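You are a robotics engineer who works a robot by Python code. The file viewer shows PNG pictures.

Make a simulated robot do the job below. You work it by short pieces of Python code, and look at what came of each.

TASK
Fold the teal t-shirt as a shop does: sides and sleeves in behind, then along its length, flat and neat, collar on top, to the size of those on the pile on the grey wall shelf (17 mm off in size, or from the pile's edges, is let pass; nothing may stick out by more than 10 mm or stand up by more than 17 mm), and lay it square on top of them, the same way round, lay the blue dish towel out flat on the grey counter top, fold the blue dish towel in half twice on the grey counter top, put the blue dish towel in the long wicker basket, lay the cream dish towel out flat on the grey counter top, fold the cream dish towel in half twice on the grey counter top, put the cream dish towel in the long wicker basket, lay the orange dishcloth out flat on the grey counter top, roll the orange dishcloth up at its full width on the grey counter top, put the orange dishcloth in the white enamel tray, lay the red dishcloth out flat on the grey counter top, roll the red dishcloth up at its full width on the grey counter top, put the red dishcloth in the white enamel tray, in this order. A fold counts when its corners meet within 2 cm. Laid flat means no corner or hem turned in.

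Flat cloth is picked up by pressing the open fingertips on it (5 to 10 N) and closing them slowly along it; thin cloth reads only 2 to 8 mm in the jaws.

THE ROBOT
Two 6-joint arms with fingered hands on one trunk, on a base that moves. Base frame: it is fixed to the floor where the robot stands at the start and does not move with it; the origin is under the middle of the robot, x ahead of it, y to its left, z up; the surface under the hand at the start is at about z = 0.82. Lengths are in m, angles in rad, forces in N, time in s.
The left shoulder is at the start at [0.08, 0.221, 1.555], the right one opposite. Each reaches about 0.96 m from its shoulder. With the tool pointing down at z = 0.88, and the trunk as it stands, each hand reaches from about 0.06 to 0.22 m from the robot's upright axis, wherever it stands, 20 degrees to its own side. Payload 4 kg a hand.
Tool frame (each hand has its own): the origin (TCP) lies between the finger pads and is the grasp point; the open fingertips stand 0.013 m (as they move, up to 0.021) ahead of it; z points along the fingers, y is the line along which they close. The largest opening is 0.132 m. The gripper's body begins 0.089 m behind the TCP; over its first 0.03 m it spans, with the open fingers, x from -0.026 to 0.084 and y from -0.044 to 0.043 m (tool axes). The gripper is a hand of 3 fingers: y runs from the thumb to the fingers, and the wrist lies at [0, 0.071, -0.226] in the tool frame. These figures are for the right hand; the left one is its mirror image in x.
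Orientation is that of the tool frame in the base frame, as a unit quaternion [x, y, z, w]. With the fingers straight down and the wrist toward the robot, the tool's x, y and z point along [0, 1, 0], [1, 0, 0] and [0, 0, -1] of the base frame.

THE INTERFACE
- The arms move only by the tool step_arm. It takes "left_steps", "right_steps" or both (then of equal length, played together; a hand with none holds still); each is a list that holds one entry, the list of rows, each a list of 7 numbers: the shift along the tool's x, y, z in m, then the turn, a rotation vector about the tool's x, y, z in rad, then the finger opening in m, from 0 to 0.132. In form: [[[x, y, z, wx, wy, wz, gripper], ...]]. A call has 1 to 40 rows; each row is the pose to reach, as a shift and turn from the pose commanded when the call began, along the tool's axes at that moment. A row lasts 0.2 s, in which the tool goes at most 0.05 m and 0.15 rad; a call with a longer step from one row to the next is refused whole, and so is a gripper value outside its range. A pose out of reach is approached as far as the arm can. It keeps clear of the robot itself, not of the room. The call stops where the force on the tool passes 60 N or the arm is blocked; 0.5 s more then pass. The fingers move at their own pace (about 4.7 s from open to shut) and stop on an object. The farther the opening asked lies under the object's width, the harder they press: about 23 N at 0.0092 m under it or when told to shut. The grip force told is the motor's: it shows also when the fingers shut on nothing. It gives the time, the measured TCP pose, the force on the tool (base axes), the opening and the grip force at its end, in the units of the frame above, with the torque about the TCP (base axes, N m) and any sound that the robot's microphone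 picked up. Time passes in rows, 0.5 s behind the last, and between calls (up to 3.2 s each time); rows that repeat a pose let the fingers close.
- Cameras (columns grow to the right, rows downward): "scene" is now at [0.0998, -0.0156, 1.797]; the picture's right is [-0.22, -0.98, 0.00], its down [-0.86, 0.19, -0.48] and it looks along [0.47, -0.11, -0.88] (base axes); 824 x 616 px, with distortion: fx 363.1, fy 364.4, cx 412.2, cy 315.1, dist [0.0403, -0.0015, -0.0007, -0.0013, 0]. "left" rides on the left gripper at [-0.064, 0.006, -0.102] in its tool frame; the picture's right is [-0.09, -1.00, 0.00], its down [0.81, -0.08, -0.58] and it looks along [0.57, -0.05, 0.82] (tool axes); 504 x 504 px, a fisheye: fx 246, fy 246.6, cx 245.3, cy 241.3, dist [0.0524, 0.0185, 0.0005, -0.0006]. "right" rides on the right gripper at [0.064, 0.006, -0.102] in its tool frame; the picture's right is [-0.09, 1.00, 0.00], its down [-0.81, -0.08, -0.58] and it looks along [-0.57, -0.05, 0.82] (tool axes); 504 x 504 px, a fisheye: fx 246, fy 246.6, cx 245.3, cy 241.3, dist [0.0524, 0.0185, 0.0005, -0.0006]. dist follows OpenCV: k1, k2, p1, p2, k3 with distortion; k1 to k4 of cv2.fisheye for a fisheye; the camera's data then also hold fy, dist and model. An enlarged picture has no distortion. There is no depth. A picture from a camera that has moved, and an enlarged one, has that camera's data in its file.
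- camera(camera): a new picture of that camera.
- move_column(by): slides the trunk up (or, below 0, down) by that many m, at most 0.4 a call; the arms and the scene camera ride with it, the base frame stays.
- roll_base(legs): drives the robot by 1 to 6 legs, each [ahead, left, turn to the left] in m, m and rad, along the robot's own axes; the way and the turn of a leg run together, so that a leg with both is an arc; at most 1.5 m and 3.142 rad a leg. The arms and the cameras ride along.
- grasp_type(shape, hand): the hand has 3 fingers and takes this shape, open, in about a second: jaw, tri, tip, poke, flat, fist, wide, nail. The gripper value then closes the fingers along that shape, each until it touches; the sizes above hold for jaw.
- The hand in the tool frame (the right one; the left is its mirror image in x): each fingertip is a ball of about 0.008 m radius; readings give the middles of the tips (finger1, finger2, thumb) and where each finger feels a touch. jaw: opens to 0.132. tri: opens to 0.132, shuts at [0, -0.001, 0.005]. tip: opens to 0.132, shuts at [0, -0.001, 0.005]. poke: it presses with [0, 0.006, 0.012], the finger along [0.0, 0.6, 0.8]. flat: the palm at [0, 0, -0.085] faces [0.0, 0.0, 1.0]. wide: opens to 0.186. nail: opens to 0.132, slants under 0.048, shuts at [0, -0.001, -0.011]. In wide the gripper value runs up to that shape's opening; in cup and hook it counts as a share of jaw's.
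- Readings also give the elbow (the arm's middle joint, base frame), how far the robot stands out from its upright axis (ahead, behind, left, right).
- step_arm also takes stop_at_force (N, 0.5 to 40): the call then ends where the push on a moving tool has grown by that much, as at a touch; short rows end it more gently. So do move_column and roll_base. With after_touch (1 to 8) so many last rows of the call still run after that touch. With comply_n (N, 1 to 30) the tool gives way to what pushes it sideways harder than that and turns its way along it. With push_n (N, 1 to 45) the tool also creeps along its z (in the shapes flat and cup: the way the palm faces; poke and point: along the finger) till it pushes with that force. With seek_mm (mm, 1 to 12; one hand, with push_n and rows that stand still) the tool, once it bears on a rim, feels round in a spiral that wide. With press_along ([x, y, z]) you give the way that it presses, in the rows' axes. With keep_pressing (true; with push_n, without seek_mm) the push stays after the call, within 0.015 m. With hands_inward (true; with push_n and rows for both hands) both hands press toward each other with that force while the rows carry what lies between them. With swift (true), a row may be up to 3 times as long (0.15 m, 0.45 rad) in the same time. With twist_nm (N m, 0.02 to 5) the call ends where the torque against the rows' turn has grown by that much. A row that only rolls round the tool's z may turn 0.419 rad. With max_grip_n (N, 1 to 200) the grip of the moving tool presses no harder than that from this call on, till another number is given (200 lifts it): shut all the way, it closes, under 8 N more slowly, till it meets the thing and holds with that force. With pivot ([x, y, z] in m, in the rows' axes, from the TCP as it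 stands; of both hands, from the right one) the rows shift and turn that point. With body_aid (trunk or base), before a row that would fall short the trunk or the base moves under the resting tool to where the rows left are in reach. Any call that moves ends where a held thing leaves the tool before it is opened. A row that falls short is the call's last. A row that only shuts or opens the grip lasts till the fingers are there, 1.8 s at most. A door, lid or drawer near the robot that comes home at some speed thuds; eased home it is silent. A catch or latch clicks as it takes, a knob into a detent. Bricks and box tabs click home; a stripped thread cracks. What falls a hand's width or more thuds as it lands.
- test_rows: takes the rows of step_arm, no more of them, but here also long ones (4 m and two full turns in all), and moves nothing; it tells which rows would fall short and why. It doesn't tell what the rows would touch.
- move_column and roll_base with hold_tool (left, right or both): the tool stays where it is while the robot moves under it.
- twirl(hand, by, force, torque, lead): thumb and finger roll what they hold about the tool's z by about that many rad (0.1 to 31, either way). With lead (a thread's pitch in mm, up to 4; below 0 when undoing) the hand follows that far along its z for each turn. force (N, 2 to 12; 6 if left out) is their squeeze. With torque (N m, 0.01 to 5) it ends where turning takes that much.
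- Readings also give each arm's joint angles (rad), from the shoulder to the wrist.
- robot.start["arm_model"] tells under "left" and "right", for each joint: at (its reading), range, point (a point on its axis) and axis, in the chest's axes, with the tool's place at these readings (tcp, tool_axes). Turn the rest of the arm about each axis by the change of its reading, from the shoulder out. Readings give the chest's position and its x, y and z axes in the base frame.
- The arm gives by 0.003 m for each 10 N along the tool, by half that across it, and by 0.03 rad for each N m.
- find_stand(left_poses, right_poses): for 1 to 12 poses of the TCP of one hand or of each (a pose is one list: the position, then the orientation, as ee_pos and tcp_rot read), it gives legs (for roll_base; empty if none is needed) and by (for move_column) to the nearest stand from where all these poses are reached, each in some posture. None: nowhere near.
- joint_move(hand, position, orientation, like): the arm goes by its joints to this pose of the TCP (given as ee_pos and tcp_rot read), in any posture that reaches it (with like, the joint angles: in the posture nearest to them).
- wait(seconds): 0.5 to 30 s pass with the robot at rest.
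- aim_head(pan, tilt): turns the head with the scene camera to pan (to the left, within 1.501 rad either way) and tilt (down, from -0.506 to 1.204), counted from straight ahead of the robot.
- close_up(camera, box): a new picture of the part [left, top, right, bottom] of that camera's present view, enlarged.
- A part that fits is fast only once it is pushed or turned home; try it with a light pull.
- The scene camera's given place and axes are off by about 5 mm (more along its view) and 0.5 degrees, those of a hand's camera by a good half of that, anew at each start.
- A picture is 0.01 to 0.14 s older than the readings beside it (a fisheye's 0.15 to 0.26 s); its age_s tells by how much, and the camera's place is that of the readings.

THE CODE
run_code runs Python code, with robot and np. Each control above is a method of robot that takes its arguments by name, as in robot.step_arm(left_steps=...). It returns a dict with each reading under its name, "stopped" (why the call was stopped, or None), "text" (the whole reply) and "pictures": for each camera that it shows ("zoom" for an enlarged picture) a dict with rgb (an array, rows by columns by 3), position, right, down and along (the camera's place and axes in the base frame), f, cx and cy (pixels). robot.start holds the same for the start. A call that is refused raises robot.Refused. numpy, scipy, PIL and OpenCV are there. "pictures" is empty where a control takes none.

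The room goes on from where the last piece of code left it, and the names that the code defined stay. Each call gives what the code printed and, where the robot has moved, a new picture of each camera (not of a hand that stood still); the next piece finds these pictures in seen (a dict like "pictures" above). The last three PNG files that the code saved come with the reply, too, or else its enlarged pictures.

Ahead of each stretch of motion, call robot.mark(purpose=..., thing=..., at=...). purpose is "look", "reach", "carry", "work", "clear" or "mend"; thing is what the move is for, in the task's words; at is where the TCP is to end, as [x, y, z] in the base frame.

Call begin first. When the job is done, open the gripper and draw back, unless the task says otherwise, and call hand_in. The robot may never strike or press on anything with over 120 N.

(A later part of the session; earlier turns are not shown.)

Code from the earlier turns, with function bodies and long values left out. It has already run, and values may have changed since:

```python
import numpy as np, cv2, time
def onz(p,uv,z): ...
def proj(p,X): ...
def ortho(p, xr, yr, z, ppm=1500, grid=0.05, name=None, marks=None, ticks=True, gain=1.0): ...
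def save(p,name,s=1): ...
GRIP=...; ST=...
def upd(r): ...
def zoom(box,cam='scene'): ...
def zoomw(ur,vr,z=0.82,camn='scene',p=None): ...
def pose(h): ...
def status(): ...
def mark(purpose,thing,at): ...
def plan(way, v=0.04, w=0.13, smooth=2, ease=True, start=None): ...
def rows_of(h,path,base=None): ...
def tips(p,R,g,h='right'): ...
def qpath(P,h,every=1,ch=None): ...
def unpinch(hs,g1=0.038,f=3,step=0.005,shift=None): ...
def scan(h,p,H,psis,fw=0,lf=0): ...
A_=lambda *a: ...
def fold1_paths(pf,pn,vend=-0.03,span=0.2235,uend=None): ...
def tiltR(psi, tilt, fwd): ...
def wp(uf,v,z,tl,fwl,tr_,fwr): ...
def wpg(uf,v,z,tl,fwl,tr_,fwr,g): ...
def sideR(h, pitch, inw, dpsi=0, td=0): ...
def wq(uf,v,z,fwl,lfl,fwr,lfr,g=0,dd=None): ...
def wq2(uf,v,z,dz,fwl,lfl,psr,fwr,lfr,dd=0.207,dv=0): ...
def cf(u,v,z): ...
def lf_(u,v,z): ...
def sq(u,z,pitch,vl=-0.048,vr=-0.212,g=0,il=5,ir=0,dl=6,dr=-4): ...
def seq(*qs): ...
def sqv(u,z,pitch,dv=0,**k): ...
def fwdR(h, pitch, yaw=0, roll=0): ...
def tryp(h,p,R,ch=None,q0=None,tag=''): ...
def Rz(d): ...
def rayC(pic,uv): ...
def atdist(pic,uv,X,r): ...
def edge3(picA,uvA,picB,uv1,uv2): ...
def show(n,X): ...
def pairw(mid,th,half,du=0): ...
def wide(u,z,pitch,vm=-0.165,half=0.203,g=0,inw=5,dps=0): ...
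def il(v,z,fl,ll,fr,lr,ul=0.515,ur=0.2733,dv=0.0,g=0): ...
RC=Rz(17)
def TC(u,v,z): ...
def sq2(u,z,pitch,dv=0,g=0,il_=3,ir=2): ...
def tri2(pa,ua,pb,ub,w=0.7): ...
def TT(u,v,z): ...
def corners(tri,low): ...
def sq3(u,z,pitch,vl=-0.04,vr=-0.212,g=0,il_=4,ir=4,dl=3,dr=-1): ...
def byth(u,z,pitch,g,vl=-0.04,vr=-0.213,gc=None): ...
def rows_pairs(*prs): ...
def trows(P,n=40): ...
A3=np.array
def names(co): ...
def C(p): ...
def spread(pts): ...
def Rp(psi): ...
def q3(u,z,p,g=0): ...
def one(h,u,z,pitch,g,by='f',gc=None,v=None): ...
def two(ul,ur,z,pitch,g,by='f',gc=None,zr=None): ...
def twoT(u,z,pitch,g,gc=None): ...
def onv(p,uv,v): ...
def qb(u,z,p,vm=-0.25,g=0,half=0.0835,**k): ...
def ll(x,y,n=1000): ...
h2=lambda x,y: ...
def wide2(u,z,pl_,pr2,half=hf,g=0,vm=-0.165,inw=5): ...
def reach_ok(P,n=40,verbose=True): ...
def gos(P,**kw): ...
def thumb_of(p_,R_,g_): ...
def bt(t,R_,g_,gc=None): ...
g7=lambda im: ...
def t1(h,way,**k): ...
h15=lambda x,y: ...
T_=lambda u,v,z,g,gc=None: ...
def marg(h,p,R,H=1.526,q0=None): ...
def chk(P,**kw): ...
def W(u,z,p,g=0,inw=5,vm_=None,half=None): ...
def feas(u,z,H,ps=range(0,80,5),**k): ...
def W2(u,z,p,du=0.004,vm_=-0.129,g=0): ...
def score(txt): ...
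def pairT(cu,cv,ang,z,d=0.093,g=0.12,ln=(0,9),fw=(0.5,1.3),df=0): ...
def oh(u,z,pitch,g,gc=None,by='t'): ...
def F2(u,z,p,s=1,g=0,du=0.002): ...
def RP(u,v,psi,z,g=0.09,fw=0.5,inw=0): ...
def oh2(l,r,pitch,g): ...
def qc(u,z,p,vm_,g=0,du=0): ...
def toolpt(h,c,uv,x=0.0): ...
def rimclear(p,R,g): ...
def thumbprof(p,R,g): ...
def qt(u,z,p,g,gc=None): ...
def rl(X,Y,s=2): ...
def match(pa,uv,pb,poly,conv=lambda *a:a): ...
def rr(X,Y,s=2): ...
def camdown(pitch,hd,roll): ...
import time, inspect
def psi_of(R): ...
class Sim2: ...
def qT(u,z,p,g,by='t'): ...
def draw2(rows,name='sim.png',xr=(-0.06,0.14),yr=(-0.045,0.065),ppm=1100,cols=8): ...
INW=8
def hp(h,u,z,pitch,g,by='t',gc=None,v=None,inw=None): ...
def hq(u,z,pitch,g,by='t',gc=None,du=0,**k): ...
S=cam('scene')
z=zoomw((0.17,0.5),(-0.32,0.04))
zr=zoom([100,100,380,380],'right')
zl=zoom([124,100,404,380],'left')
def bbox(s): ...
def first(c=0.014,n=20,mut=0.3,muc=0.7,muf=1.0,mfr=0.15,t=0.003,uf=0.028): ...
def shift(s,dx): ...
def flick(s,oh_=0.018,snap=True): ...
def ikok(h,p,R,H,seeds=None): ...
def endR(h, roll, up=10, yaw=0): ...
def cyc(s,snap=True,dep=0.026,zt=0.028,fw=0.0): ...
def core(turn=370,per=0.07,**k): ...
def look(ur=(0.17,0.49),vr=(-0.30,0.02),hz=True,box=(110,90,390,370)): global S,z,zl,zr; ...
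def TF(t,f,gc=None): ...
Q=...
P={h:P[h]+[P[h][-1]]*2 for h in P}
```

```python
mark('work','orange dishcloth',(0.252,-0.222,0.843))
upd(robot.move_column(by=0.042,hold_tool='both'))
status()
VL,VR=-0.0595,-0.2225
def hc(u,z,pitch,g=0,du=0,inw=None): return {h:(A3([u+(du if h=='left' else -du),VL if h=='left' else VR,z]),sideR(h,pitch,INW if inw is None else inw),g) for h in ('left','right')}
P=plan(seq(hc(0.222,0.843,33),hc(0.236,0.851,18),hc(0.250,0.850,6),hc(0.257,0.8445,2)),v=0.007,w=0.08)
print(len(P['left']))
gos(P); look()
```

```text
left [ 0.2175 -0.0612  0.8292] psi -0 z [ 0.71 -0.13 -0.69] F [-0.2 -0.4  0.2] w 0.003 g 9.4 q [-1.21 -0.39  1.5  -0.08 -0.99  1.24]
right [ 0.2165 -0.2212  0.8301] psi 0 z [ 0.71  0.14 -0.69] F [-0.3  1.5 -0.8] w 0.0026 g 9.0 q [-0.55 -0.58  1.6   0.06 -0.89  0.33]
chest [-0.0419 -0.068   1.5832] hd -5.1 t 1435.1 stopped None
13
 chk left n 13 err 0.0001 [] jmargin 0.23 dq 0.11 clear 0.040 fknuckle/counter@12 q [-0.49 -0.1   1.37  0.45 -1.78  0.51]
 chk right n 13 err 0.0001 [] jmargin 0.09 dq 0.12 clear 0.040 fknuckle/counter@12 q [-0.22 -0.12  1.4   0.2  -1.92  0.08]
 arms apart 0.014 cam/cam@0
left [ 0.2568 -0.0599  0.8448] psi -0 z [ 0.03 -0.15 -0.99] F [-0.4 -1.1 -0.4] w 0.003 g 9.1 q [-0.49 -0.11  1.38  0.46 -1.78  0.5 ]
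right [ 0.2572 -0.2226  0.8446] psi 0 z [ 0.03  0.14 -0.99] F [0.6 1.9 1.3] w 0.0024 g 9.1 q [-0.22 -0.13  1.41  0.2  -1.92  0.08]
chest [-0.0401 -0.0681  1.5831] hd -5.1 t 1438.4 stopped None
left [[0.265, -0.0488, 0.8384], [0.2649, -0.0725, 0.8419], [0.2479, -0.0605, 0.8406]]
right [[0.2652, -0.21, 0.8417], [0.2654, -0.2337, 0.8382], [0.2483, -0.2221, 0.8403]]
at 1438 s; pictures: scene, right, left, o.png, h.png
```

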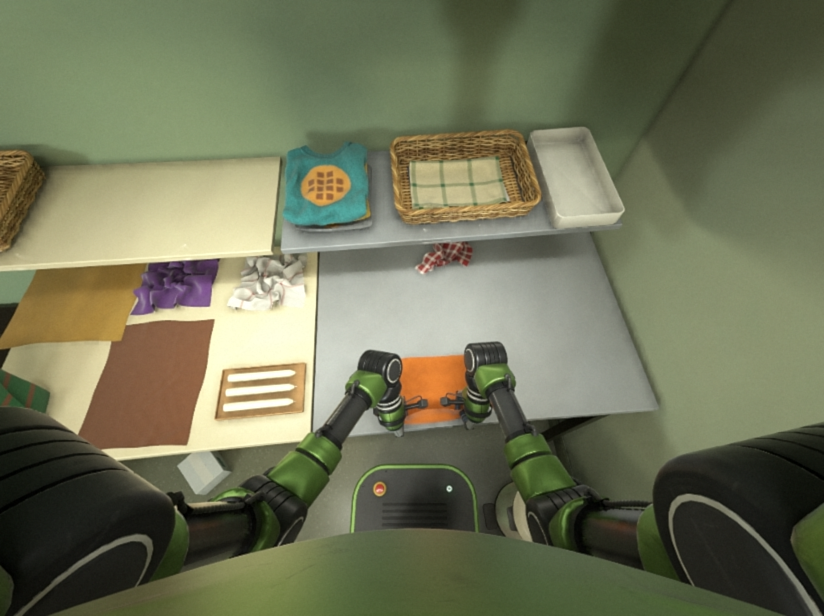

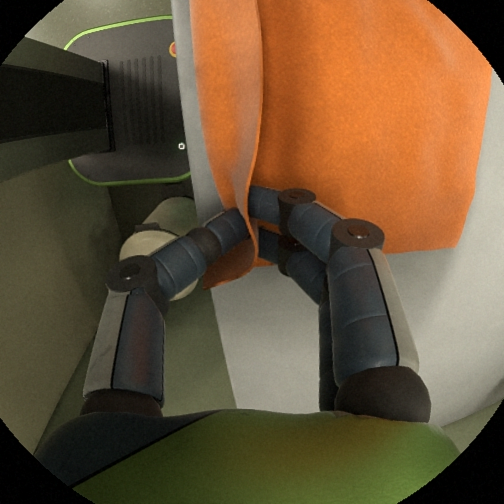

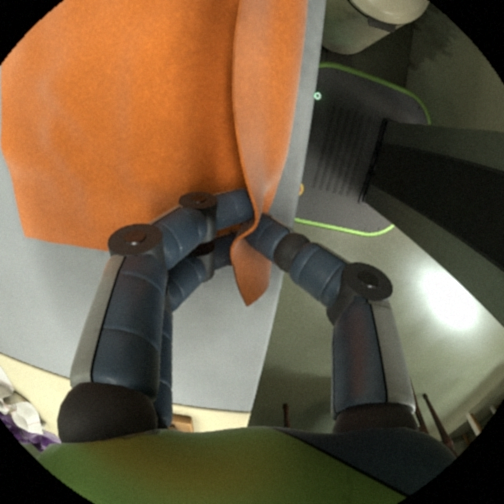

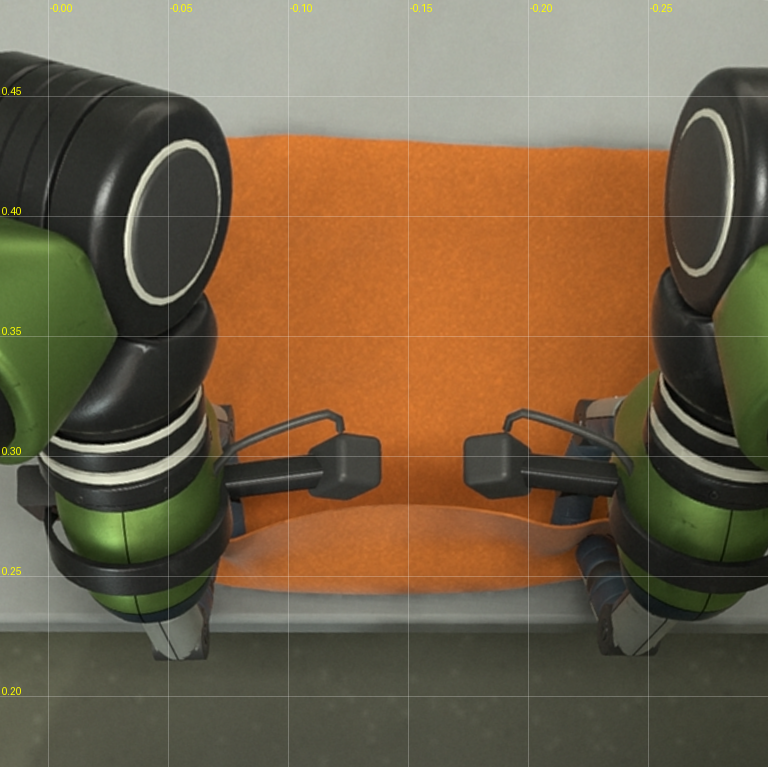

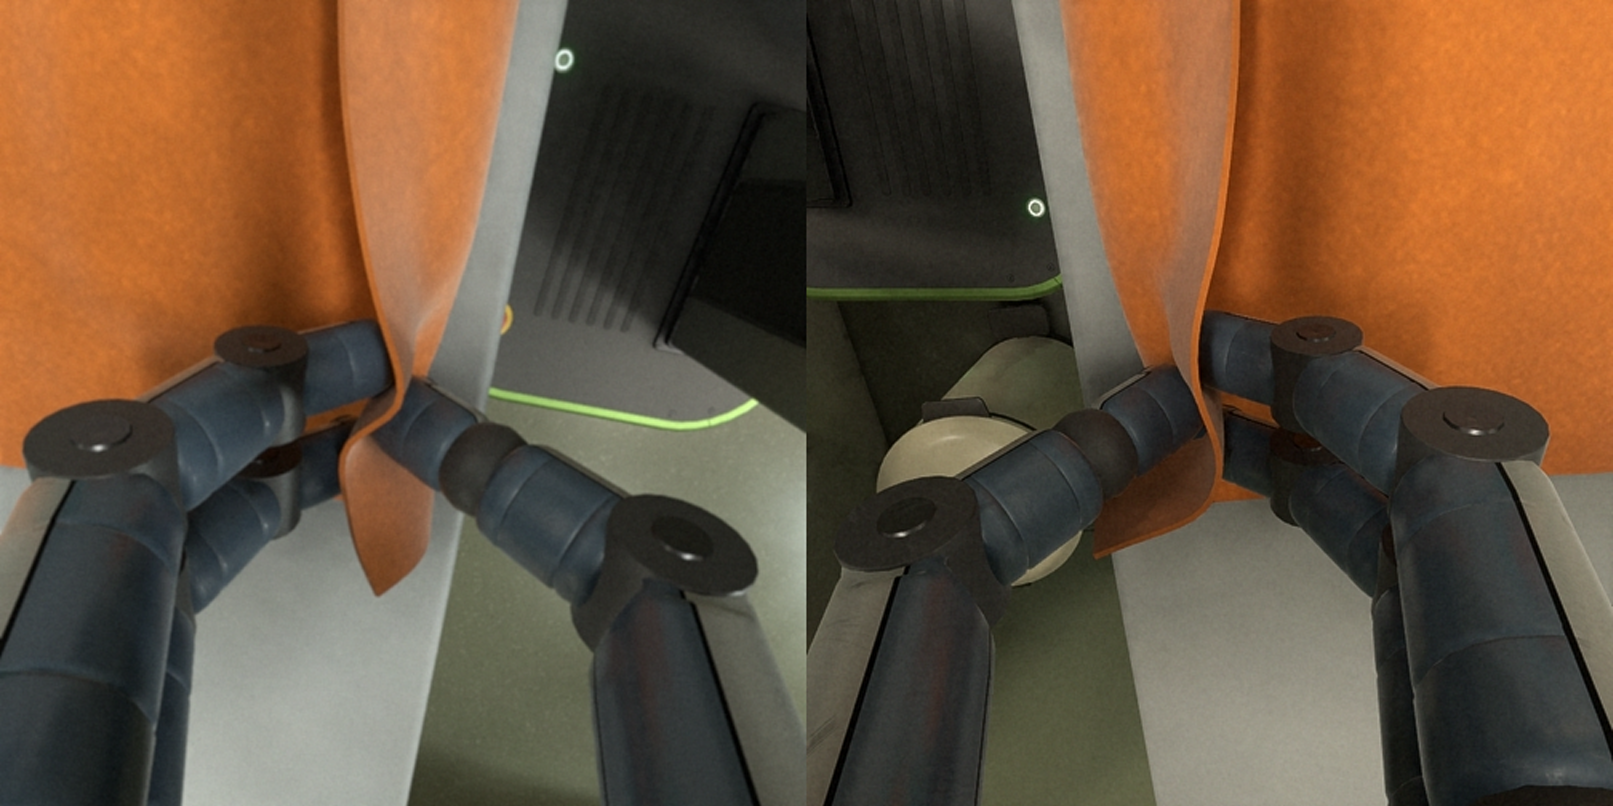

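```python
class BS:
    # batch of 2D strips. x=0 at the counter's edge, y=0 on its top
    def __init__(s,X,par,dt=4e-4):
        s.x=X.copy(); s.B,s.n,_=X.shape; s.l=0.237/(s.n-1); s.v=np.zeros_like(X); s.dt=dt; s.par={k:np.array(v,float) for k,v in par.items()}
        s.th0=s.theta(); s.stT=np.zeros((s.B,s.n)); s.stC=np.zeros((s.B,s.n,s.n-1)); s.stF=np.zeros((s.B,2*s.n-1,3)); s.k=0
        I,J=np.meshgrid(np.arange(s.n),np.arange(s.n-1),indexing='ij'); s.mask=(J>I+0.5)|(J<I-1.5); s.fr=[]; s.q=None
    def take(s,idx):
        o=BS(s.x[idx],{k:v[idx] for k,v in s.par.items()},s.dt); o.th0=s.th0[idx].copy(); o.stT=s.stT[idx].copy(); o.stC=s.stC[idx].copy(); o.stF=s.stF[idx].copy(); o.q=None if s.q is None else s.q[idx].copy(); return o
    def theta(s):
        e=s.x[:,1:]-s.x[:,:-1]; c=e[...,0]+1j*e[...,1]; return np.angle(c[:,1:]/c[:,:-1])
    def keys(s,q):
        p=np.radians(q[:,2]); Y=np.exp(1j*p); Z=-1j*Y; o=q[:,0]+1j*q[:,1]; g=q[:,3]
        yy=np.stack([0.0085+g/2,0.018+0.475*g,0.043+0.31*g],1); zz=A3([0.0045,-0.009,-0.037])
        return np.stack([o[:,None]+sg*yy*Y[:,None]+zz*Z[:,None] for sg in (1,-1)],1)
    def go(s,qs,T=0.25,snap=False):
        dt=s.dt; B,n,l=s.B,s.n,s.l; P_=s.par; t=P_['t']; kb=(9.81*P_['c']**3/l**2)[:,None]; ks=0.5/dt**2; kc=0.12/dt**2; mf=P_['mfr'][:,None]/4; mut=P_['mut'][:,None]
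        x=s.x[...,0]+1j*s.x[...,1]; v=s.v[...,0]+1j*s.v[...,1]; dot=lambda a,b:a.real*b.real+a.imag*b.imag
        def acc(F,idx,f): F+=np.bincount(idx,f.real,B*n)+1j*np.bincount(idx,f.imag,B*n)
        for q in qs:
            q=np.broadcast_to(np.array(q,float),(B,4)).copy()
            if s.q is None: s.q=q
            m=max(1,int(T/dt/16))
            for a in range(m):
                K0=s.keys(s.q+(q-s.q)*a/m); Kv=(s.keys(s.q+(q-s.q)*(a+1)/m)-K0)/(16*dt)
                mid=(x[:,1:]+x[:,:-1])/2; bb,ii,jj=np.nonzero(s.mask&(np.abs(x[:,:,None]-mid[:,None,:])<np.hypot(l/2,0.005)+0.002)); fi=bb*n+ii; fj=bb*n+jj; tc=t[bb]; mc=P_['muc'][bb]; stc=s.stC[bb,ii,jj]
                sm=np.empty((B,2*n-1),complex); sm[:,::2]=x; sm[:,1::2]=mid
                # nearest feature of each digit and of the counter's edge
                def seg(A,Bq):
                    e=(Bq-A)[:,None,:]; d=sm[:,:,None]-A[:,None,:]; al=np.clip(dot(d,e)/dot(e,e),0,1); return np.abs(d-al*e)
                D=np.stack([seg(K0[:,:,0],K0[:,:,1])-0.008,seg(K0[:,:,1],K0[:,:,2])-0.008,np.abs(sm[:,:,None]-K0[:,None,:,2])-0.0135],-1)
                ft=D.argmin(-1); b2,k2,d2=np.nonzero(D.min(-1)<0.0045); f2=ft[b2,k2,d2]
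                A0=K0[b2,d2,f2]; Av=Kv[b2,d2,f2]; nx=np.minimum(f2+1,2); E0=K0[b2,d2,nx]-A0+1e-9; Ev=Kv[b2,d2,nx]-Av; rr=np.where(f2==2,0.0135,0.008); mu2=P_['muf'][b2]
                b3,k3=np.nonzero((sm.real<0.0015)&(sm.real>-0.011)&(sm.imag<0.0045)&(sm.imag>-0.03)); z3=np.zeros(len(b3))
                b2=np.r_[b2,b3]; k2=np.r_[k2,k3]; d2=np.r_[d2,z3+2].astype(int); A0=np.r_[A0,z3+0.001-0.005j]; Av=np.r_[Av,z3]; E0=np.r_[E0,z3-0.025j]; Ev=np.r_[Ev,z3]; rr=np.r_[rr,z3+0.005]+t[b2]/2; mu2=np.r_[mu2,P_['mut'][b3]]
                i0=b2*n+k2//2; i1=b2*n+(k2+1)//2; stf=s.stF[b2,k2,d2]; idxall=np.r_[fi,fj,fj+1,i0,i1]
                for b in range(16):
                    e=x[:,1:]-x[:,:-1]; le=np.abs(e); u=e/le; dv=(v[:,1:]-v[:,:-1])*u.conj()
                    th=np.angle(u[:,1:]*u[:,:-1].conj()); om=dv.imag/le
                    d=np.clip(th-s.th0,-mf,mf); s.th0=th-d
                    M=kb*(th+0.015*(om[:,1:]-om[:,:-1])+4*d); Tq=np.zeros((B,n-1)); Tq[:,1:]-=M; Tq[:,:-1]+=M
                    f=(ks*(le-l)+0.15/dt*dv.real-1j*Tq/le)*u; F=np.full((B,n),-9.81j); F[:,:-1]+=f; F[:,1:]-=f
                    pen=t[:,None]/2-x.imag; N=np.where((pen>0)&(x.real>0.001),np.maximum(kc*pen-0.2/dt*v.imag,0),0)
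                    s.stT=np.clip(s.stT-kc*v.real*dt,-mut*N,mut*N); F+=s.stT+1j*N
                    xf=x.ravel(); vf=v.ravel(); Ff=F.ravel()
                    ee=xf[fj+1]-xf[fj]; dd=xf[fi]-xf[fj]; al=np.clip(dot(dd,ee)/dot(ee,ee),0,1); r=dd-al*ee; ds=np.abs(r)+1e-9; nn=r/ds
                    rv=(vf[fi]-vf[fj]*(1-al)-vf[fj+1]*al)*nn.conj(); pen=tc-ds; N=np.where(pen>0,np.maximum(0.5*kc*pen-0.04/dt*rv.real,0),0)
                    stc=np.clip(stc-0.4*kc*rv.imag*dt,-mc*N,mc*N); f1=(N+1j*stc)*nn
                    A=A0+Av*(b*dt); E=E0+Ev*(b*dt); dd=(xf[i0]+xf[i1])/2-A; a2=np.clip(dot(dd,E)/dot(E,E),0,1); r=dd-a2*E; ds=np.abs(r)+1e-9; nn=r/ds
                    rv=((vf[i0]+vf[i1])/2-Av-a2*Ev)*nn.conj(); pen=rr-ds; N=np.where(pen>0,np.maximum(0.2*kc*pen-0.04/dt*rv.real,0),0)
                    stf=np.clip(stf-0.3*kc*rv.imag*dt,-mu2*N,mu2*N); f2_=(N+1j*stf)*nn/2
                    acc(Ff,idxall,np.concatenate([f1,-f1*(1-al),-f1*al,f2_,f2_]))
                    v=(v+F*dt)*(1-8*dt); x=x+v*dt
                s.stC[:]=0; s.stC[bb,ii,jj]=stc; s.stF[:]=0; s.stF[b2,k2,d2]=stf
            s.q=q; s.x=np.stack([x.real,x.imag],-1); s.v=np.stack([v.real,v.imag],-1)
            if snap: s.fr.append((s.x.copy(),q.copy(),s.wind()))
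    def wind(s): return np.degrees(-s.theta().sum(1))*-1*-1
    def box(s):
        x=s.x; up=x[...,1]>s.par['t'][:,None]*1.2
        return x[...,0].min(1),np.where(up,x[...,0],0).max(1),x[...,1].max(1)
    def frames(s,i):
        tmp=Sim2(); return [(x[i],)+tmp.balls(q[i])+(w[i],) for x,q,w in s.fr]
BS.wind=lambda s: np.degrees(s.theta().sum(1))
def qTb(u,z,p,g,by='t'):
    u,z,p,g=np.broadcast_arrays(*[np.atleast_1d(np.array(a,float)) for a in (u,z,p,g)]); Y=np.exp(1j*np.radians(p)); o=u+1j*z-(-1 if by=='t' else 1)*(0.0085+g/2)*Y+0.0045j*Y
    return np.stack([o.real,o.imag,p,g],1)
def mk(n,B,seed=0):
    r=np.random.default_rng(seed); lh=lambda a,b:a+(b-a)*(r.permutation(B)+0.5)/B
    par=dict(c=lh(0.0115,0.0155),t=lh(0.002,0.0035),mut=lh(0.35,0.6),muc=lh(0.5,1.0),muf=lh(0.7,1.3),mfr=lh(0.1,0.4)*25/(n-1)*0.8)
    X=np.zeros((B,n,2)); X[...,0]=-0.043+np.arange(n)*0.237/(n-1); X[...,1]=par['t'][:,None]/2
    s=BS(X,par); s.go([qTb(-0.024,-0.009,50,0.02)],0.03); s.go([qTb(-0.0215,-0.003,50,0.0)],0.12)
    s.go([(-0.016,0.012,45,-0.001),(-0.011,0.023,33,-0.001),(0.003,0.031,18,-0.001),(0.017,0.030,6,-0.001),(0.024,0.0245,2,-0.001)],0.2)
    s.go([s.q],0.1,True); return s
t0=time.time(); M0=mk(24,8); print(time.time()-t0)
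s=M0.take(np.arange(8)); s.fr=list(M0.fr)
s.go([qTb(0.015,0.0205,2,0.02),qTb(0.015,0.0205,4,0.045),qTb(0.0,0.022,10,0.06),qTb(-0.01,0.015,20,0.05)],0.3,True)
draw2([s.frames(i) for i in range(8)],xr=(-0.05,0.12),yr=(-0.015,0.055),ppm=1500,cols=5); print(np.round(s.box(),4))
```

```text
0.4961247444152832
[[0.0093 0.0088 0.0095 0.0093 0.0086 0.0099 0.0086 0.0098]
 [0.055  0.056  0.0563 0.0576 0.0536 0.0583 0.056  0.0567]
 [0.0109 0.0109 0.0108 0.0116 0.0118 0.0081 0.009  0.0123]]
at 1438 s; pictures: sim.png
```

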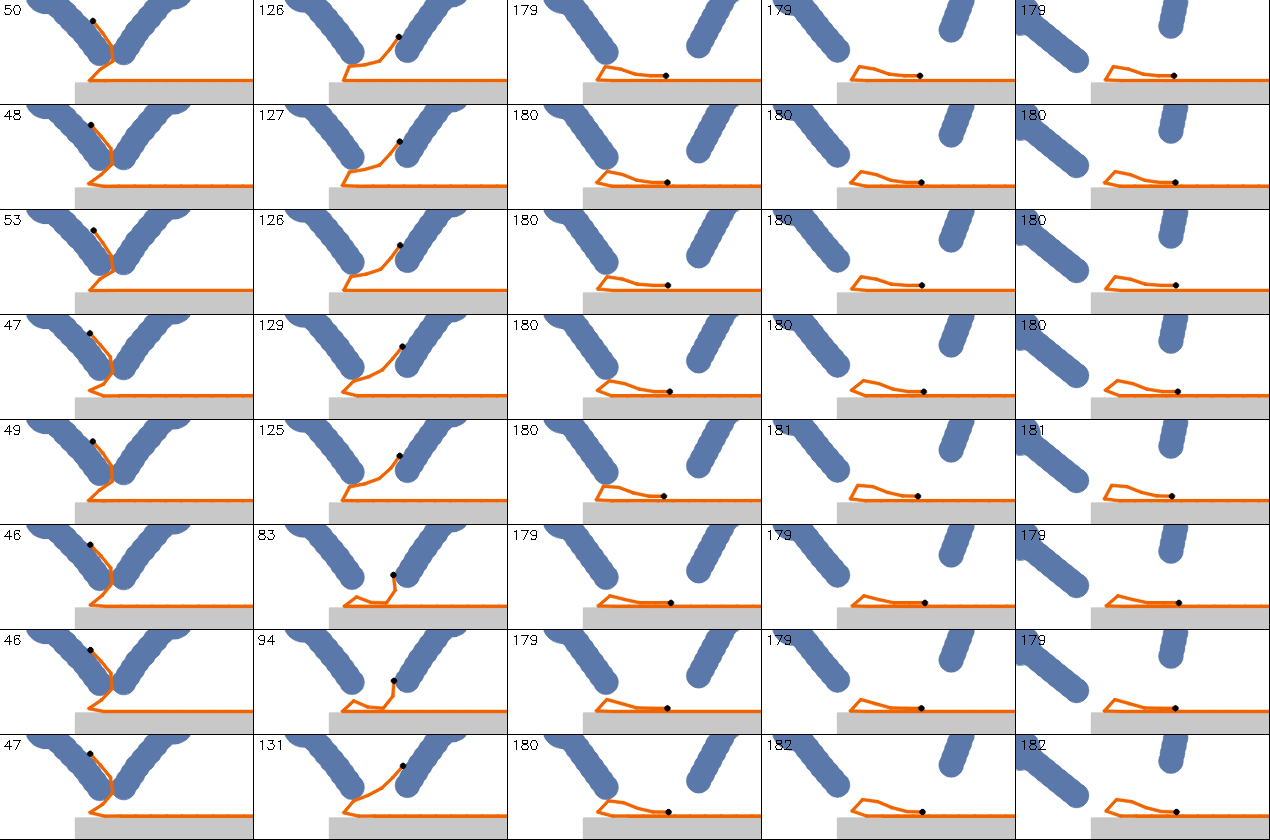

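```python
def rays_uz(items):
    for nm,pic,uv in items:
        a=onz(pic,uv,0.82); b=onz(pic,uv,0.85); print(nm,'U@0.82 %.4f U@0.85 %.4f V %.3f %.3f'%(a[0],b[0],a[1],b[1]))
rays_uz([('sc hem',z,proj(z,A3([0.2795,-0.145,0.822]))),('sc rear',z,proj(z,A3([0.2428,-0.145,0.822]))),
 ('R hem',zr,(1240/1.6-504,2)),('R rear',zr,(1060/1.6-504,2)),('L hem',zl,(338/1.6,2)),('L rear',zl,(519/1.6,2))])
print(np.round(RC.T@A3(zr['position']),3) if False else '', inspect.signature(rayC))
for pic in (zl,zr): print(rayC(pic,(250,250))[0])
```

```text
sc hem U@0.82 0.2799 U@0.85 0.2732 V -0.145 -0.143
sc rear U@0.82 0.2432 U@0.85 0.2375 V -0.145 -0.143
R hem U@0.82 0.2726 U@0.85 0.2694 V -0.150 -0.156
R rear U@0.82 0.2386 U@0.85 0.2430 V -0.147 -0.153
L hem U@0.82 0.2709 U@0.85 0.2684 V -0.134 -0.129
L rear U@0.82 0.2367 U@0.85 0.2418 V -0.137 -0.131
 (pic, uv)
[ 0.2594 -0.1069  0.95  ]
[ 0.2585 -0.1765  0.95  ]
at 1438 s; pictures: none, as the robot has not moved
```

```python
def legal(W_,lay=2):
    # W_: (...,4) thumb u, thumb z, pitch, g
    W_=W_.copy(); W_[...,2]=np.clip(W_[...,2],0,62); W_[...,3]=np.clip(W_[...,3],0.0,0.09)
    u=W_[...,0]; zmin=np.where(u>0.001,0.009,np.where(u>-0.013,-0.005+np.sqrt(np.maximum(0.014**2-(u-0.001)**2,0)),-0.05)); W_[...,1]=np.maximum(W_[...,1],zmin)
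    p=np.radians(W_[...,2]); D=W_[...,3]+0.017; fz=W_[...,1]+D*np.sin(p); fu=u+D*np.cos(p); W_[...,1]+=np.where(fu>-0.003,np.maximum(0.0085+0.002*lay-fz,0),0)
    return W_
def play(s,Wb,off=None,T=0.2,snap=False,sub=1):
    B=s.B; off=np.zeros((B,2)) if off is None else off
    for k in range(Wb.shape[1]):
        w=Wb[:,k]; s.go([qTb(w[:,0]+off[:,0],w[:,1]+off[:,1],w[:,2],w[:,3]-0.001)],T,snap)
    q=s.q.copy(); q[:,1]+=0.04; s.go([q],0.2); s.go([q],0.25,snap)
def metrics(s):
    th=s.theta(); wd=np.degrees(th.sum(1)); neg=np.maximum(-th-0.12,0).sum(1)
    cum=np.cumsum(th[:,::-1],1); # from the far hem inward
    i0=(cum>np.pi/2).argmax(1); used=(s.n-2-i0)*s.l
    return wd,neg,used
def score2(s):
    wd,neg,used=metrics(s); a,b,h=s.box()
    est=np.where(wd>290,wd/360+(0.237-used)/(used/np.maximum(wd-90,1)*360+0.016)-0.25,wd/360*1.2)
    return np.minimum(est,3.0)-0.35*neg-np.where(a<0.002,0.6,0)
MS=[mk(20,12,1),mk(28,12,2)]
def evalc(Cn,MS,rng,nv=4,score=score2,lay=2,rel=None,sd=(0.0015,0.0008)):
    tot=[]
    for M in MS:
        pick=rng.choice(M.B,nv,replace=False); idx=np.tile(pick,len(Cn)); s=M.take(idx)
        off=np.tile(rng.normal(0,1,(nv,2))*sd,(len(Cn),1)); Wb=np.repeat(Cn,nv,0)
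        if rel is not None: Wb=rel(s,Wb)
        play(s,legal(Wb,lay),off); tot.append(np.nan_to_num(score(s),nan=0).reshape(len(Cn),nv))
    return np.hstack(tot)
c1=A3([(0.015,0.0205,4,0.045),(0.0,0.018,8,0.026),(-0.006,0.002,14,0.027),(-0.018,-0.025,58,0.028),(-0.013,-0.008,52,0.010),(-0.011,0.004,50,0),(-0.002,0.022,20,0),(0.022,0.024,0,0),(0.026,0.024,2,0.03),(0.04,0.02,5,0.04)])
c2=A3([(0.015,0.0205,4,0.045),(0.0,0.02,8,0.04),(-0.012,0.0,12,0.046),(-0.002,0.009,4,0.04),(0.014,0.010,2,0.022),(0.026,0.013,0,0.006),(0.034,0.02,0,0.002),(0.05,0.02,0,0.002),(0.058,0.02,2,0.03),(0.07,0.02,5,0.04)])
rng=np.random.default_rng(0); t0=time.time()
print(np.round(evalc(np.stack([c1,c2]),MS,rng,nv=12),1)); print(time.time()-t0)
rows=[]
for c_ in (c1,c2):
    s=MS[1].take(np.arange(4)); play(s,legal(np.repeat(c_[None],4,0)),snap=True); rows+=[s.frames(i) for i in range(4)]
draw2(rows,xr=(-0.04,0.10),yr=(-0.02,0.05),ppm=1150,cols=11)
import os; print(os.cpu_count())
```

```text
[[ 0.5  0.7  0.5  0.6  0.6  0.5  0.6 -0.   0.6  0.6  0.6 -0.1  0.   0.5  2.4  0.   0.   0.6  0.   0.6  0.6  0.5  0.6  2.7]
 [ 2.2  1.9  2.4  2.2  2.2  0.5  0.6 -0.5  0.6  1.8  0.6  0.6  0.5  0.6 -0.   0.5  2.1  2.1  1.9  0.6  0.2  1.7  0.5  2. ]]
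2.406886339187622
2
at 1438 s; pictures: sim.png
```

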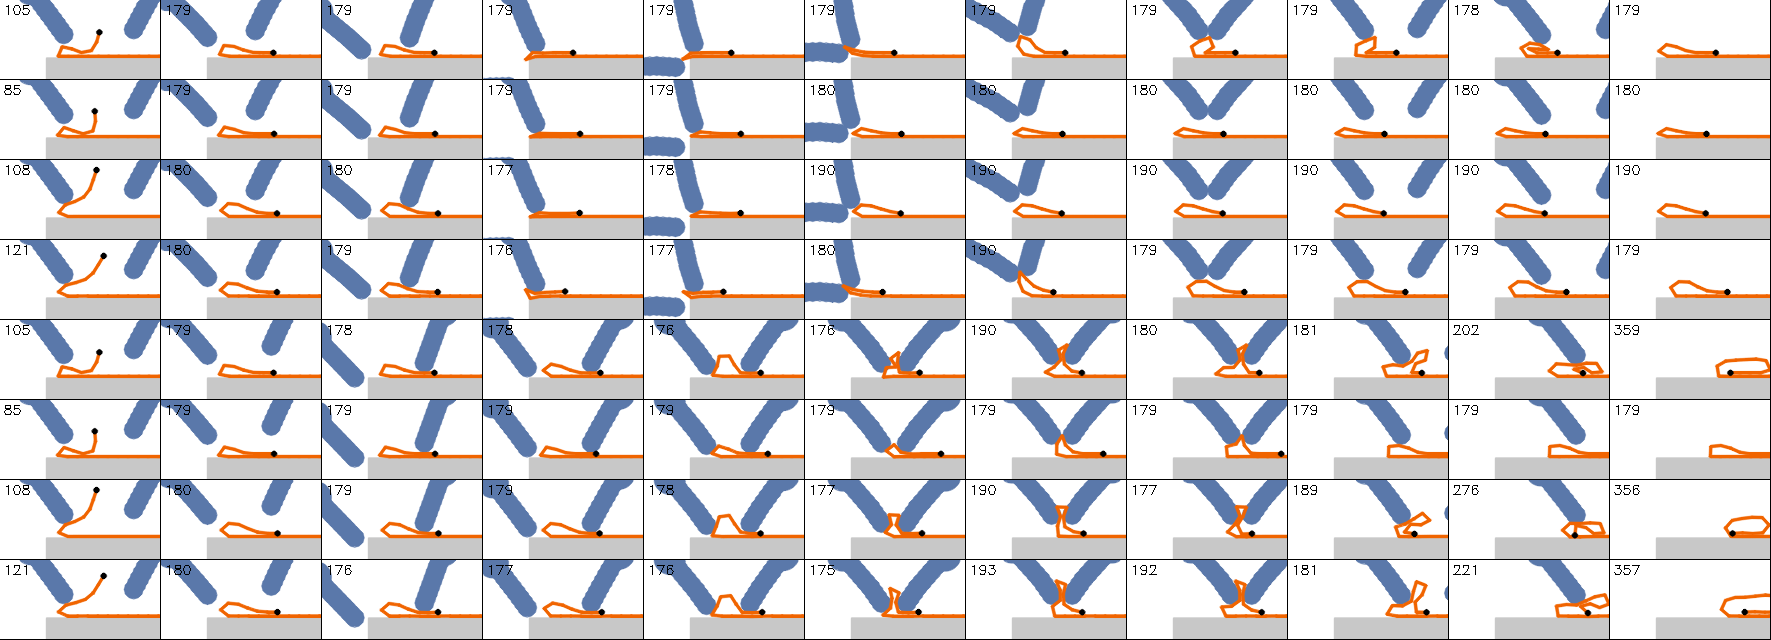

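```python
class CEM:
    def __init__(s,m,sig,lay=2,**kw): s.m=m.copy(); s.s=np.broadcast_to(A3(sig),m.shape).copy(); s.s0=s.s.copy(); s.lay=lay; s.kw=kw; s.log=[]
    def run(s,MS,secs=80,N=48,nv=3,k=10):
        t0=time.time()
        while time.time()-t0<secs:
            e=rng.normal(0,1,(N,)+s.m.shape); e[:,1:]=0.75*e[:,1:]+0.66*e[:,:-1]; Cn=s.m+e*s.s; Cn[0]=s.m
            if 'rel' not in s.kw: Cn=legal(Cn,s.lay)
            sc=evalc(Cn,MS,rng,nv,lay=s.lay,**s.kw).mean(1); o=np.argsort(-sc)[:k]; w=np.log(k+0.5)-np.log(np.arange(1,k+1)); w/=w.sum()
            m2=np.tensordot(w,Cn[o],1); sd=np.sqrt(np.tensordot(w,(Cn[o]-s.m)**2,1)); s.s=np.maximum(0.85*s.s+0.15*sd*0.95,0.25*s.s0); s.m=m2; s.log.append((round(sc[0],2),round(sc.mean(),2),round(sc[o[0]],2)))
        print([tuple(map(float,x)) for x in s.log[-12:]])
O2=CEM(c2,(0.004,0.003,5,0.004)); O2.run(MS,100)
np.set_printoptions(linewidth=200); print(np.round(O2.m,4))
```

```text
[(0.61, 0.68, 1.17), (1.09, 0.97, 2.2), (0.86, 0.76, 1.32), (0.86, 0.75, 1.67), (1.22, 0.95, 1.66), (1.52, 1.06, 1.74), (1.5, 1.27, 2.17), (1.69, 1.07, 1.79), (1.22, 1.05, 1.67), (0.84, 0.99, 1.75), (1.14, 1.05, 1.82), (1.55, 1.12, 1.83)]
[[ 0.0076  0.0122  3.2358  0.0308]
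 [-0.0052  0.0124  5.5925  0.0229]
 [-0.016   0.0041 17.8429  0.0394]
 [-0.003   0.009   6.1848  0.0386]
 [ 0.0133  0.0111  3.8071  0.0169]
 [ 0.0333  0.0126  7.8029  0.004 ]
 [ 0.0452  0.0149  5.7342  0.0043]
 [ 0.0411  0.0188  3.4184  0.0047]
 [ 0.0476  0.016   1.7991  0.0281]
 [ 0.0726  0.02    4.4685  0.04  ]]
at 1438 s; pictures: none, as the robot has not moved
```

```python
def wf(fu,fz,p,g): 
    D=g+0.017; return (fu-D*np.cos(np.radians(p)),fz-D*np.sin(np.radians(p)),p,g)
c1=A3([(0.015,0.0205,4,0.045),wf(0.043,0.024,5,0.035),wf(0.043,0.012,4,0.04),wf(0.020,0.012,20,0.04),wf(0.003,0.012,45,0.04),wf(0.003,0.012,64,0.032),(-0.0135,-0.012,55,0.014),(-0.013,0.002,48,0),(-0.004,0.030,20,0),(0.020,0.030,0,0),(0.032,0.022,0,0),(0.036,0.022,2,0.03),(0.05,0.02,5,0.04)])
sc=evalc(c1[None],MS,rng,nv=12); print(np.round(sc,1),sc.mean())
rows=[]
for M in MS:
    s=M.take(np.arange(4)); play(s,legal(np.repeat(c1[None],4,0)),snap=True); rows+=[s.frames(i)[3:] for i in range(4)]
draw2(rows,xr=(-0.04,0.10),yr=(-0.025,0.05),ppm=1150,cols=11)
```

```text
[[ 1.9  1.4  2.5  2.2  2.5  2.1  2.1  0.5  2.1 -0.1 -0.5  2.5  2.6  1.6  1.8  2.6  2.1  1.6  1.7  2.6  1.6  0.   1.6  1.5]] 1.6933880545435045
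at 1438 s; pictures: sim.png
```

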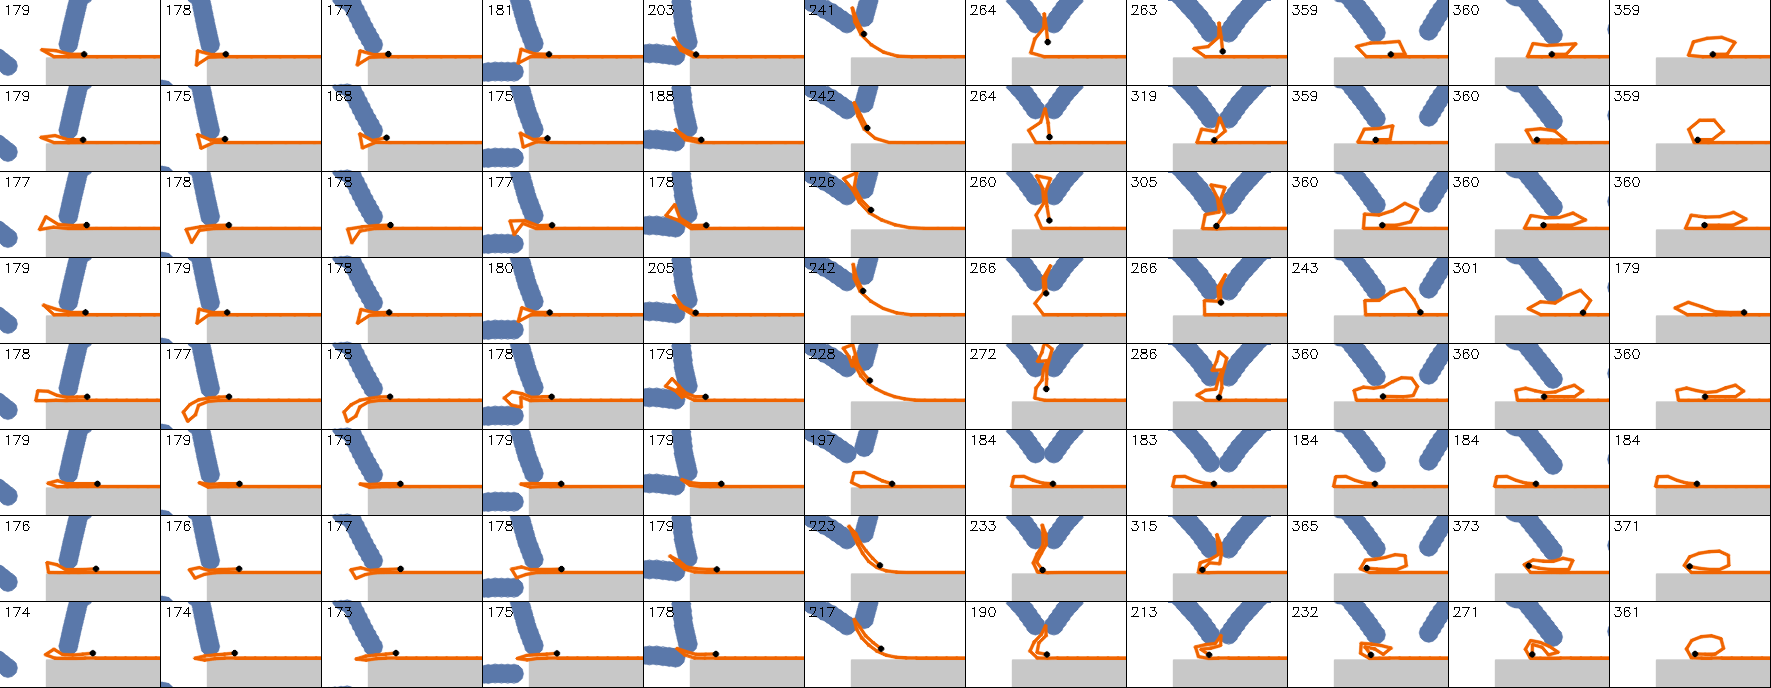

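```python
Q=[hq(0.2445,0.840,2,0.0,gc=0),hq(0.2435,0.8395,2,0.014),hq(0.2445,0.839,2,0.028),hq(0.2455,0.8385,3,0.042)]
P=plan(seq(*Q),v=0.007,smooth=0)
print([round(x[2],3) for x in P['left']])
mark('work','orange dishcloth',tuple(P['right'][-1][0]))
gos(P); look()
```

```text
[0.006, 0.019, 0.031, 0.042]
 chk left n 4 err 0.0001 [] jmargin 0.22 dq 0.02 clear 0.038 tknuckle/counter@3 q [-0.47 -0.07  1.34  0.43 -1.78  0.48]
 chk right n 4 err 0.0001 [] jmargin 0.09 dq 0.02 clear 0.038 tknuckle/counter@3 q [-0.21 -0.09  1.37  0.19 -1.91  0.07]
 arms apart 0.019 cam/cam@0
left [ 0.276  -0.0582  0.8439] psi 0 z [ 0.05 -0.14 -0.99] F [-0.4 -1.4 -0.5] w 0.0413 g 0.0 q [-0.47 -0.08  1.35  0.43 -1.78  0.49]
right [ 0.2756 -0.223   0.8444] psi 0 z [ 0.05  0.14 -0.99] F [0.4 1.2 0.3] w 0.0477 g 0.1 q [-0.22 -0.1   1.38  0.19 -1.91  0.08]
chest [-0.0403 -0.0681  1.5831] hd -5.1 t 1439.8 stopped None
left [[0.3052, -0.0469, 0.8387], [0.3052, -0.0706, 0.8421], [0.2463, -0.059, 0.8384]]
right [[0.3047, -0.2104, 0.8426], [0.305, -0.2342, 0.8393], [0.2459, -0.2225, 0.8389]]
at 1440 s; pictures: scene, right, left, o.png, h.png
```

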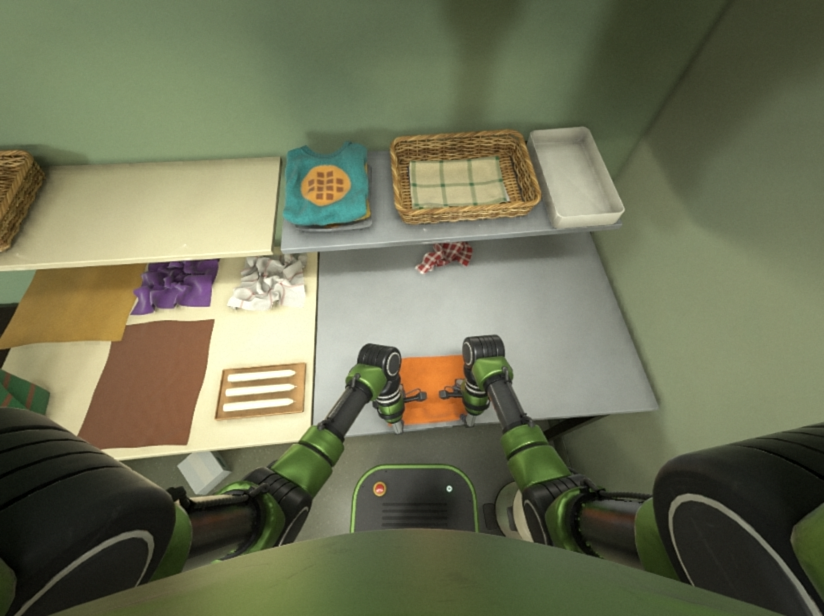

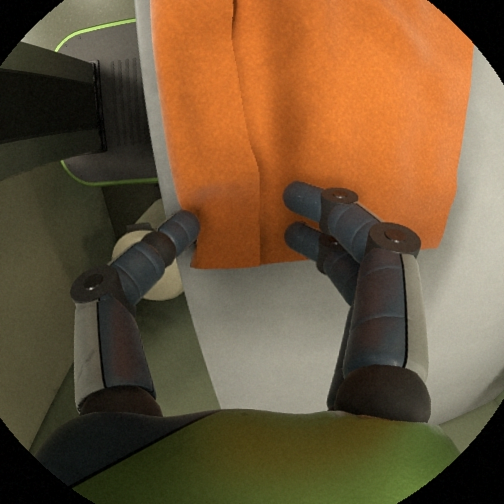

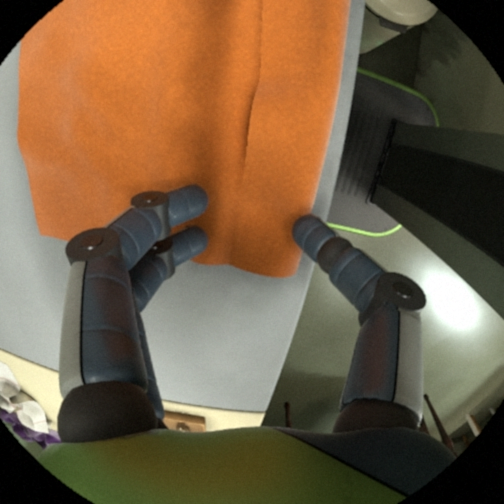

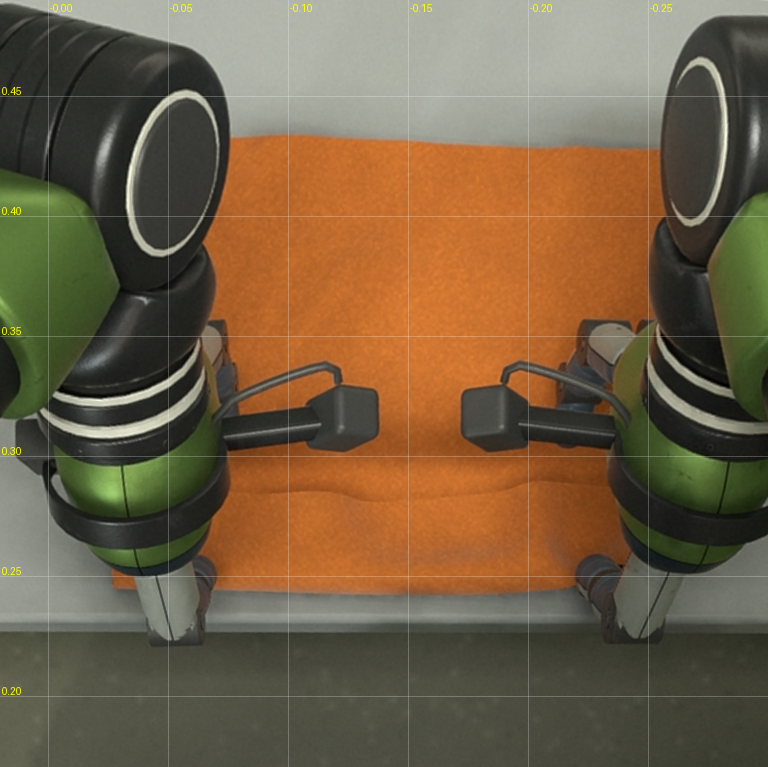

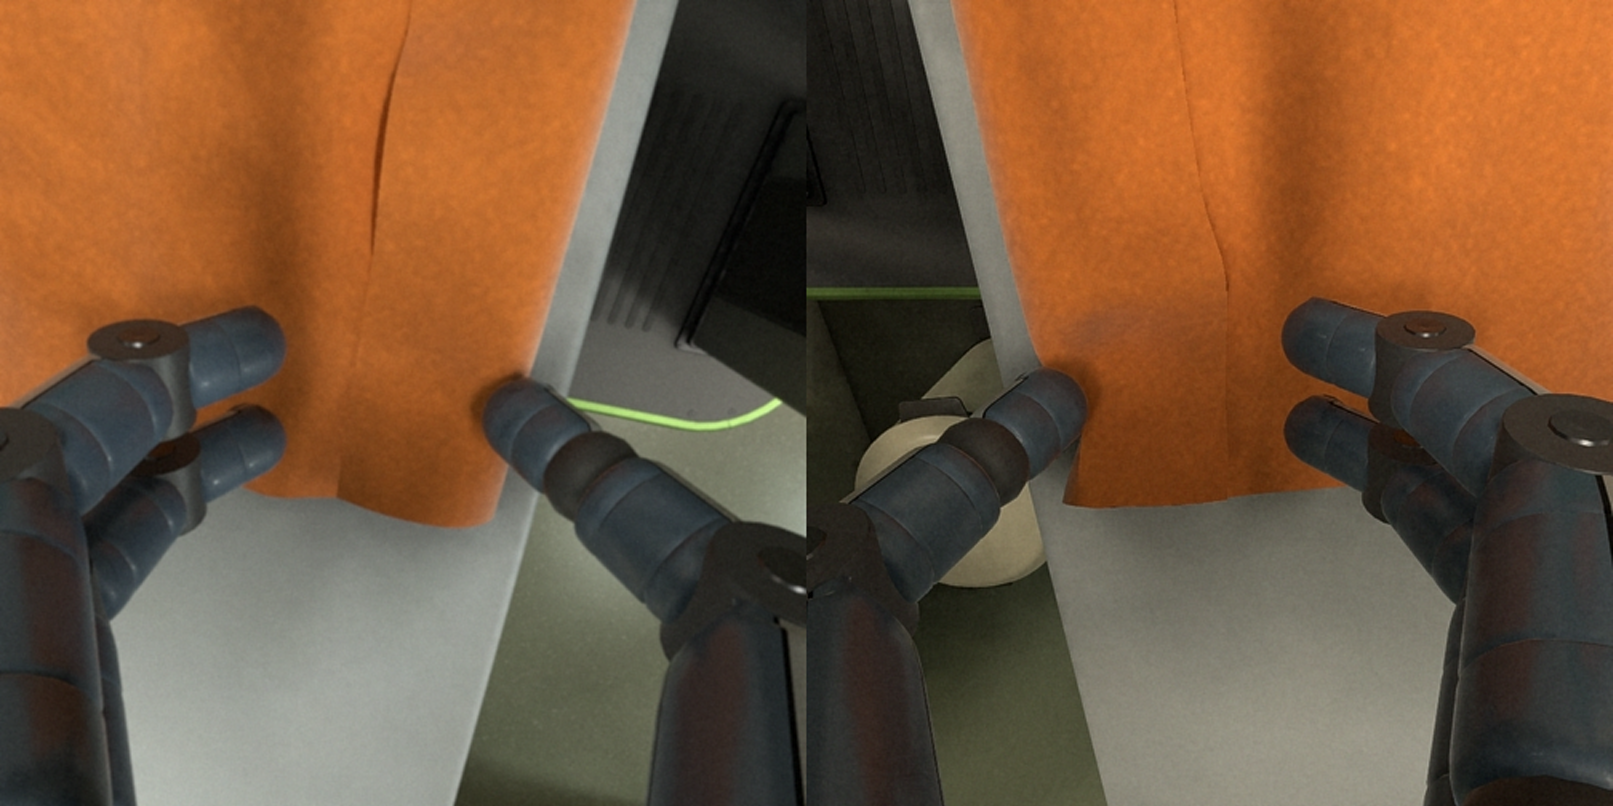

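```python
MB=[]
for M in MS:
    s=M.take(np.arange(M.B)); s.go([qTb(0.0115,0.020,2,0.0),qTb(0.0105,0.0195,2,0.014),qTb(0.0115,0.019,2,0.028),qTb(0.0125,0.0185,3,0.042)],0.2); s.go([s.q],0.3); MB.append(s)
    print(np.round(s.box()[0],3),np.round(s.x[:,0,0],3),np.round(s.box()[2],3))
def flap(s): return np.round((s.x[:,0,0]-s.box()[0])*1000).astype(int)
for nm,qs in (('light 16',[(0.016,0.016),(-0.006,0.013)]),('light 14',[(0.02,0.018),(0.02,0.014),(-0.006,0.012)]),('slope',[(0.026,0.019),(0.026,0.0145),(0.006,0.0145),(-0.006,0.013)])):
    for M in MB:
        s=M.take(np.arange(M.B)); s.go([qTb(u,zz,8,0.045) for u,zz in qs],0.3); print(nm,flap(s),np.round(s.box()[0]*1000).astype(int))
for M in MB:
    s=M.take(np.arange(M.B)); t=s.par['t']
    def tf(tu,tz,fu,fz):
        d=(fu-tu)+1j*(fz-tz); return qTb(tu+0*t,tz,np.degrees(np.angle(d)),np.abs(d)-0.017)
    s.go([tf(0.03,0.02+t,0.072,0.02+t),tf(0.03,0.0075+2*t,0.072,0.0072+t),tf(0.01,0.0075+2*t,0.072,0.0072+t)],0.3); print('hold',flap(s),np.round(s.box()[0]*1000).astype(int),np.round(s.par['muf']-s.par['muc'],1))
```

```text
[0.007 0.007 0.007 0.007 0.006 0.007 0.007 0.007 0.007 0.007 0.007 0.007] [0.052 0.053 0.034 0.053 0.053 0.056 0.056 0.054 0.056 0.053 0.054 0.055] [0.01  0.01  0.038 0.01  0.01  0.005 0.006 0.01  0.006 0.01  0.01  0.008]
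[0.01  0.01  0.01  0.01  0.01  0.01  0.01  0.01  0.01  0.01  0.011 0.01 ] [0.057 0.057 0.058 0.058 0.058 0.03  0.057 0.056 0.057 0.056 0.058 0.055] [0.01  0.009 0.01  0.01  0.01  0.045 0.009 0.01  0.01  0.01  0.01  0.01 ]
light 16 [48 48 48 48 48 49 49 48 49 48 49 48] [7 8 7 7 6 7 7 7 7 7 8 7]
light 16 [49 50 50 49 49 50 49 41 49 48 48 42] [11 10 11 11 11 11 11  3 11 10 12  2]
light 14 [37 48 49 37 49 49 49 49 49 48 49 49] [-10   7   6  -9   6   7   7   7   7   4   7   7]
light 14 [44 42 50 50 49 51 49 41 44 41 47 42] [-10   1  11  11  11  11  11  -3  -8   2  12   2]
slope [35 34 37 36 37 49 49 37 49 35 49 36] [ -6  -6 -14 -10 -17   7   7 -10   7  -7   7 -15]
slope [41 34 41 50 50 42 34 34 40 34 48 34] [ 2 -8  2 11 12  1 -7 -6  2 -8 12 -8]
hold [37 37 37 37 37 36 37 37 49 37 37 37] [-6 -6 -4 -6 -6 -5 -6 -5  7 -6 -4 -5] [ 0.5 -0.   0.3  0.3 -0.1  0.4  0.5 -0.2  0.   0.1  0.5  0.6]
hold [38 37 44 44 44 43 38 37 38 35 51 34] [ 1  1  1  2  1  1  1  1  1  1 10  1] [ 0.2  0.3 -0.2  0.3  0.1  0.1  0.4  0.5  0.4  0.2  0.7  0.1]
at 1440 s; pictures: none, as the robot has not moved
```

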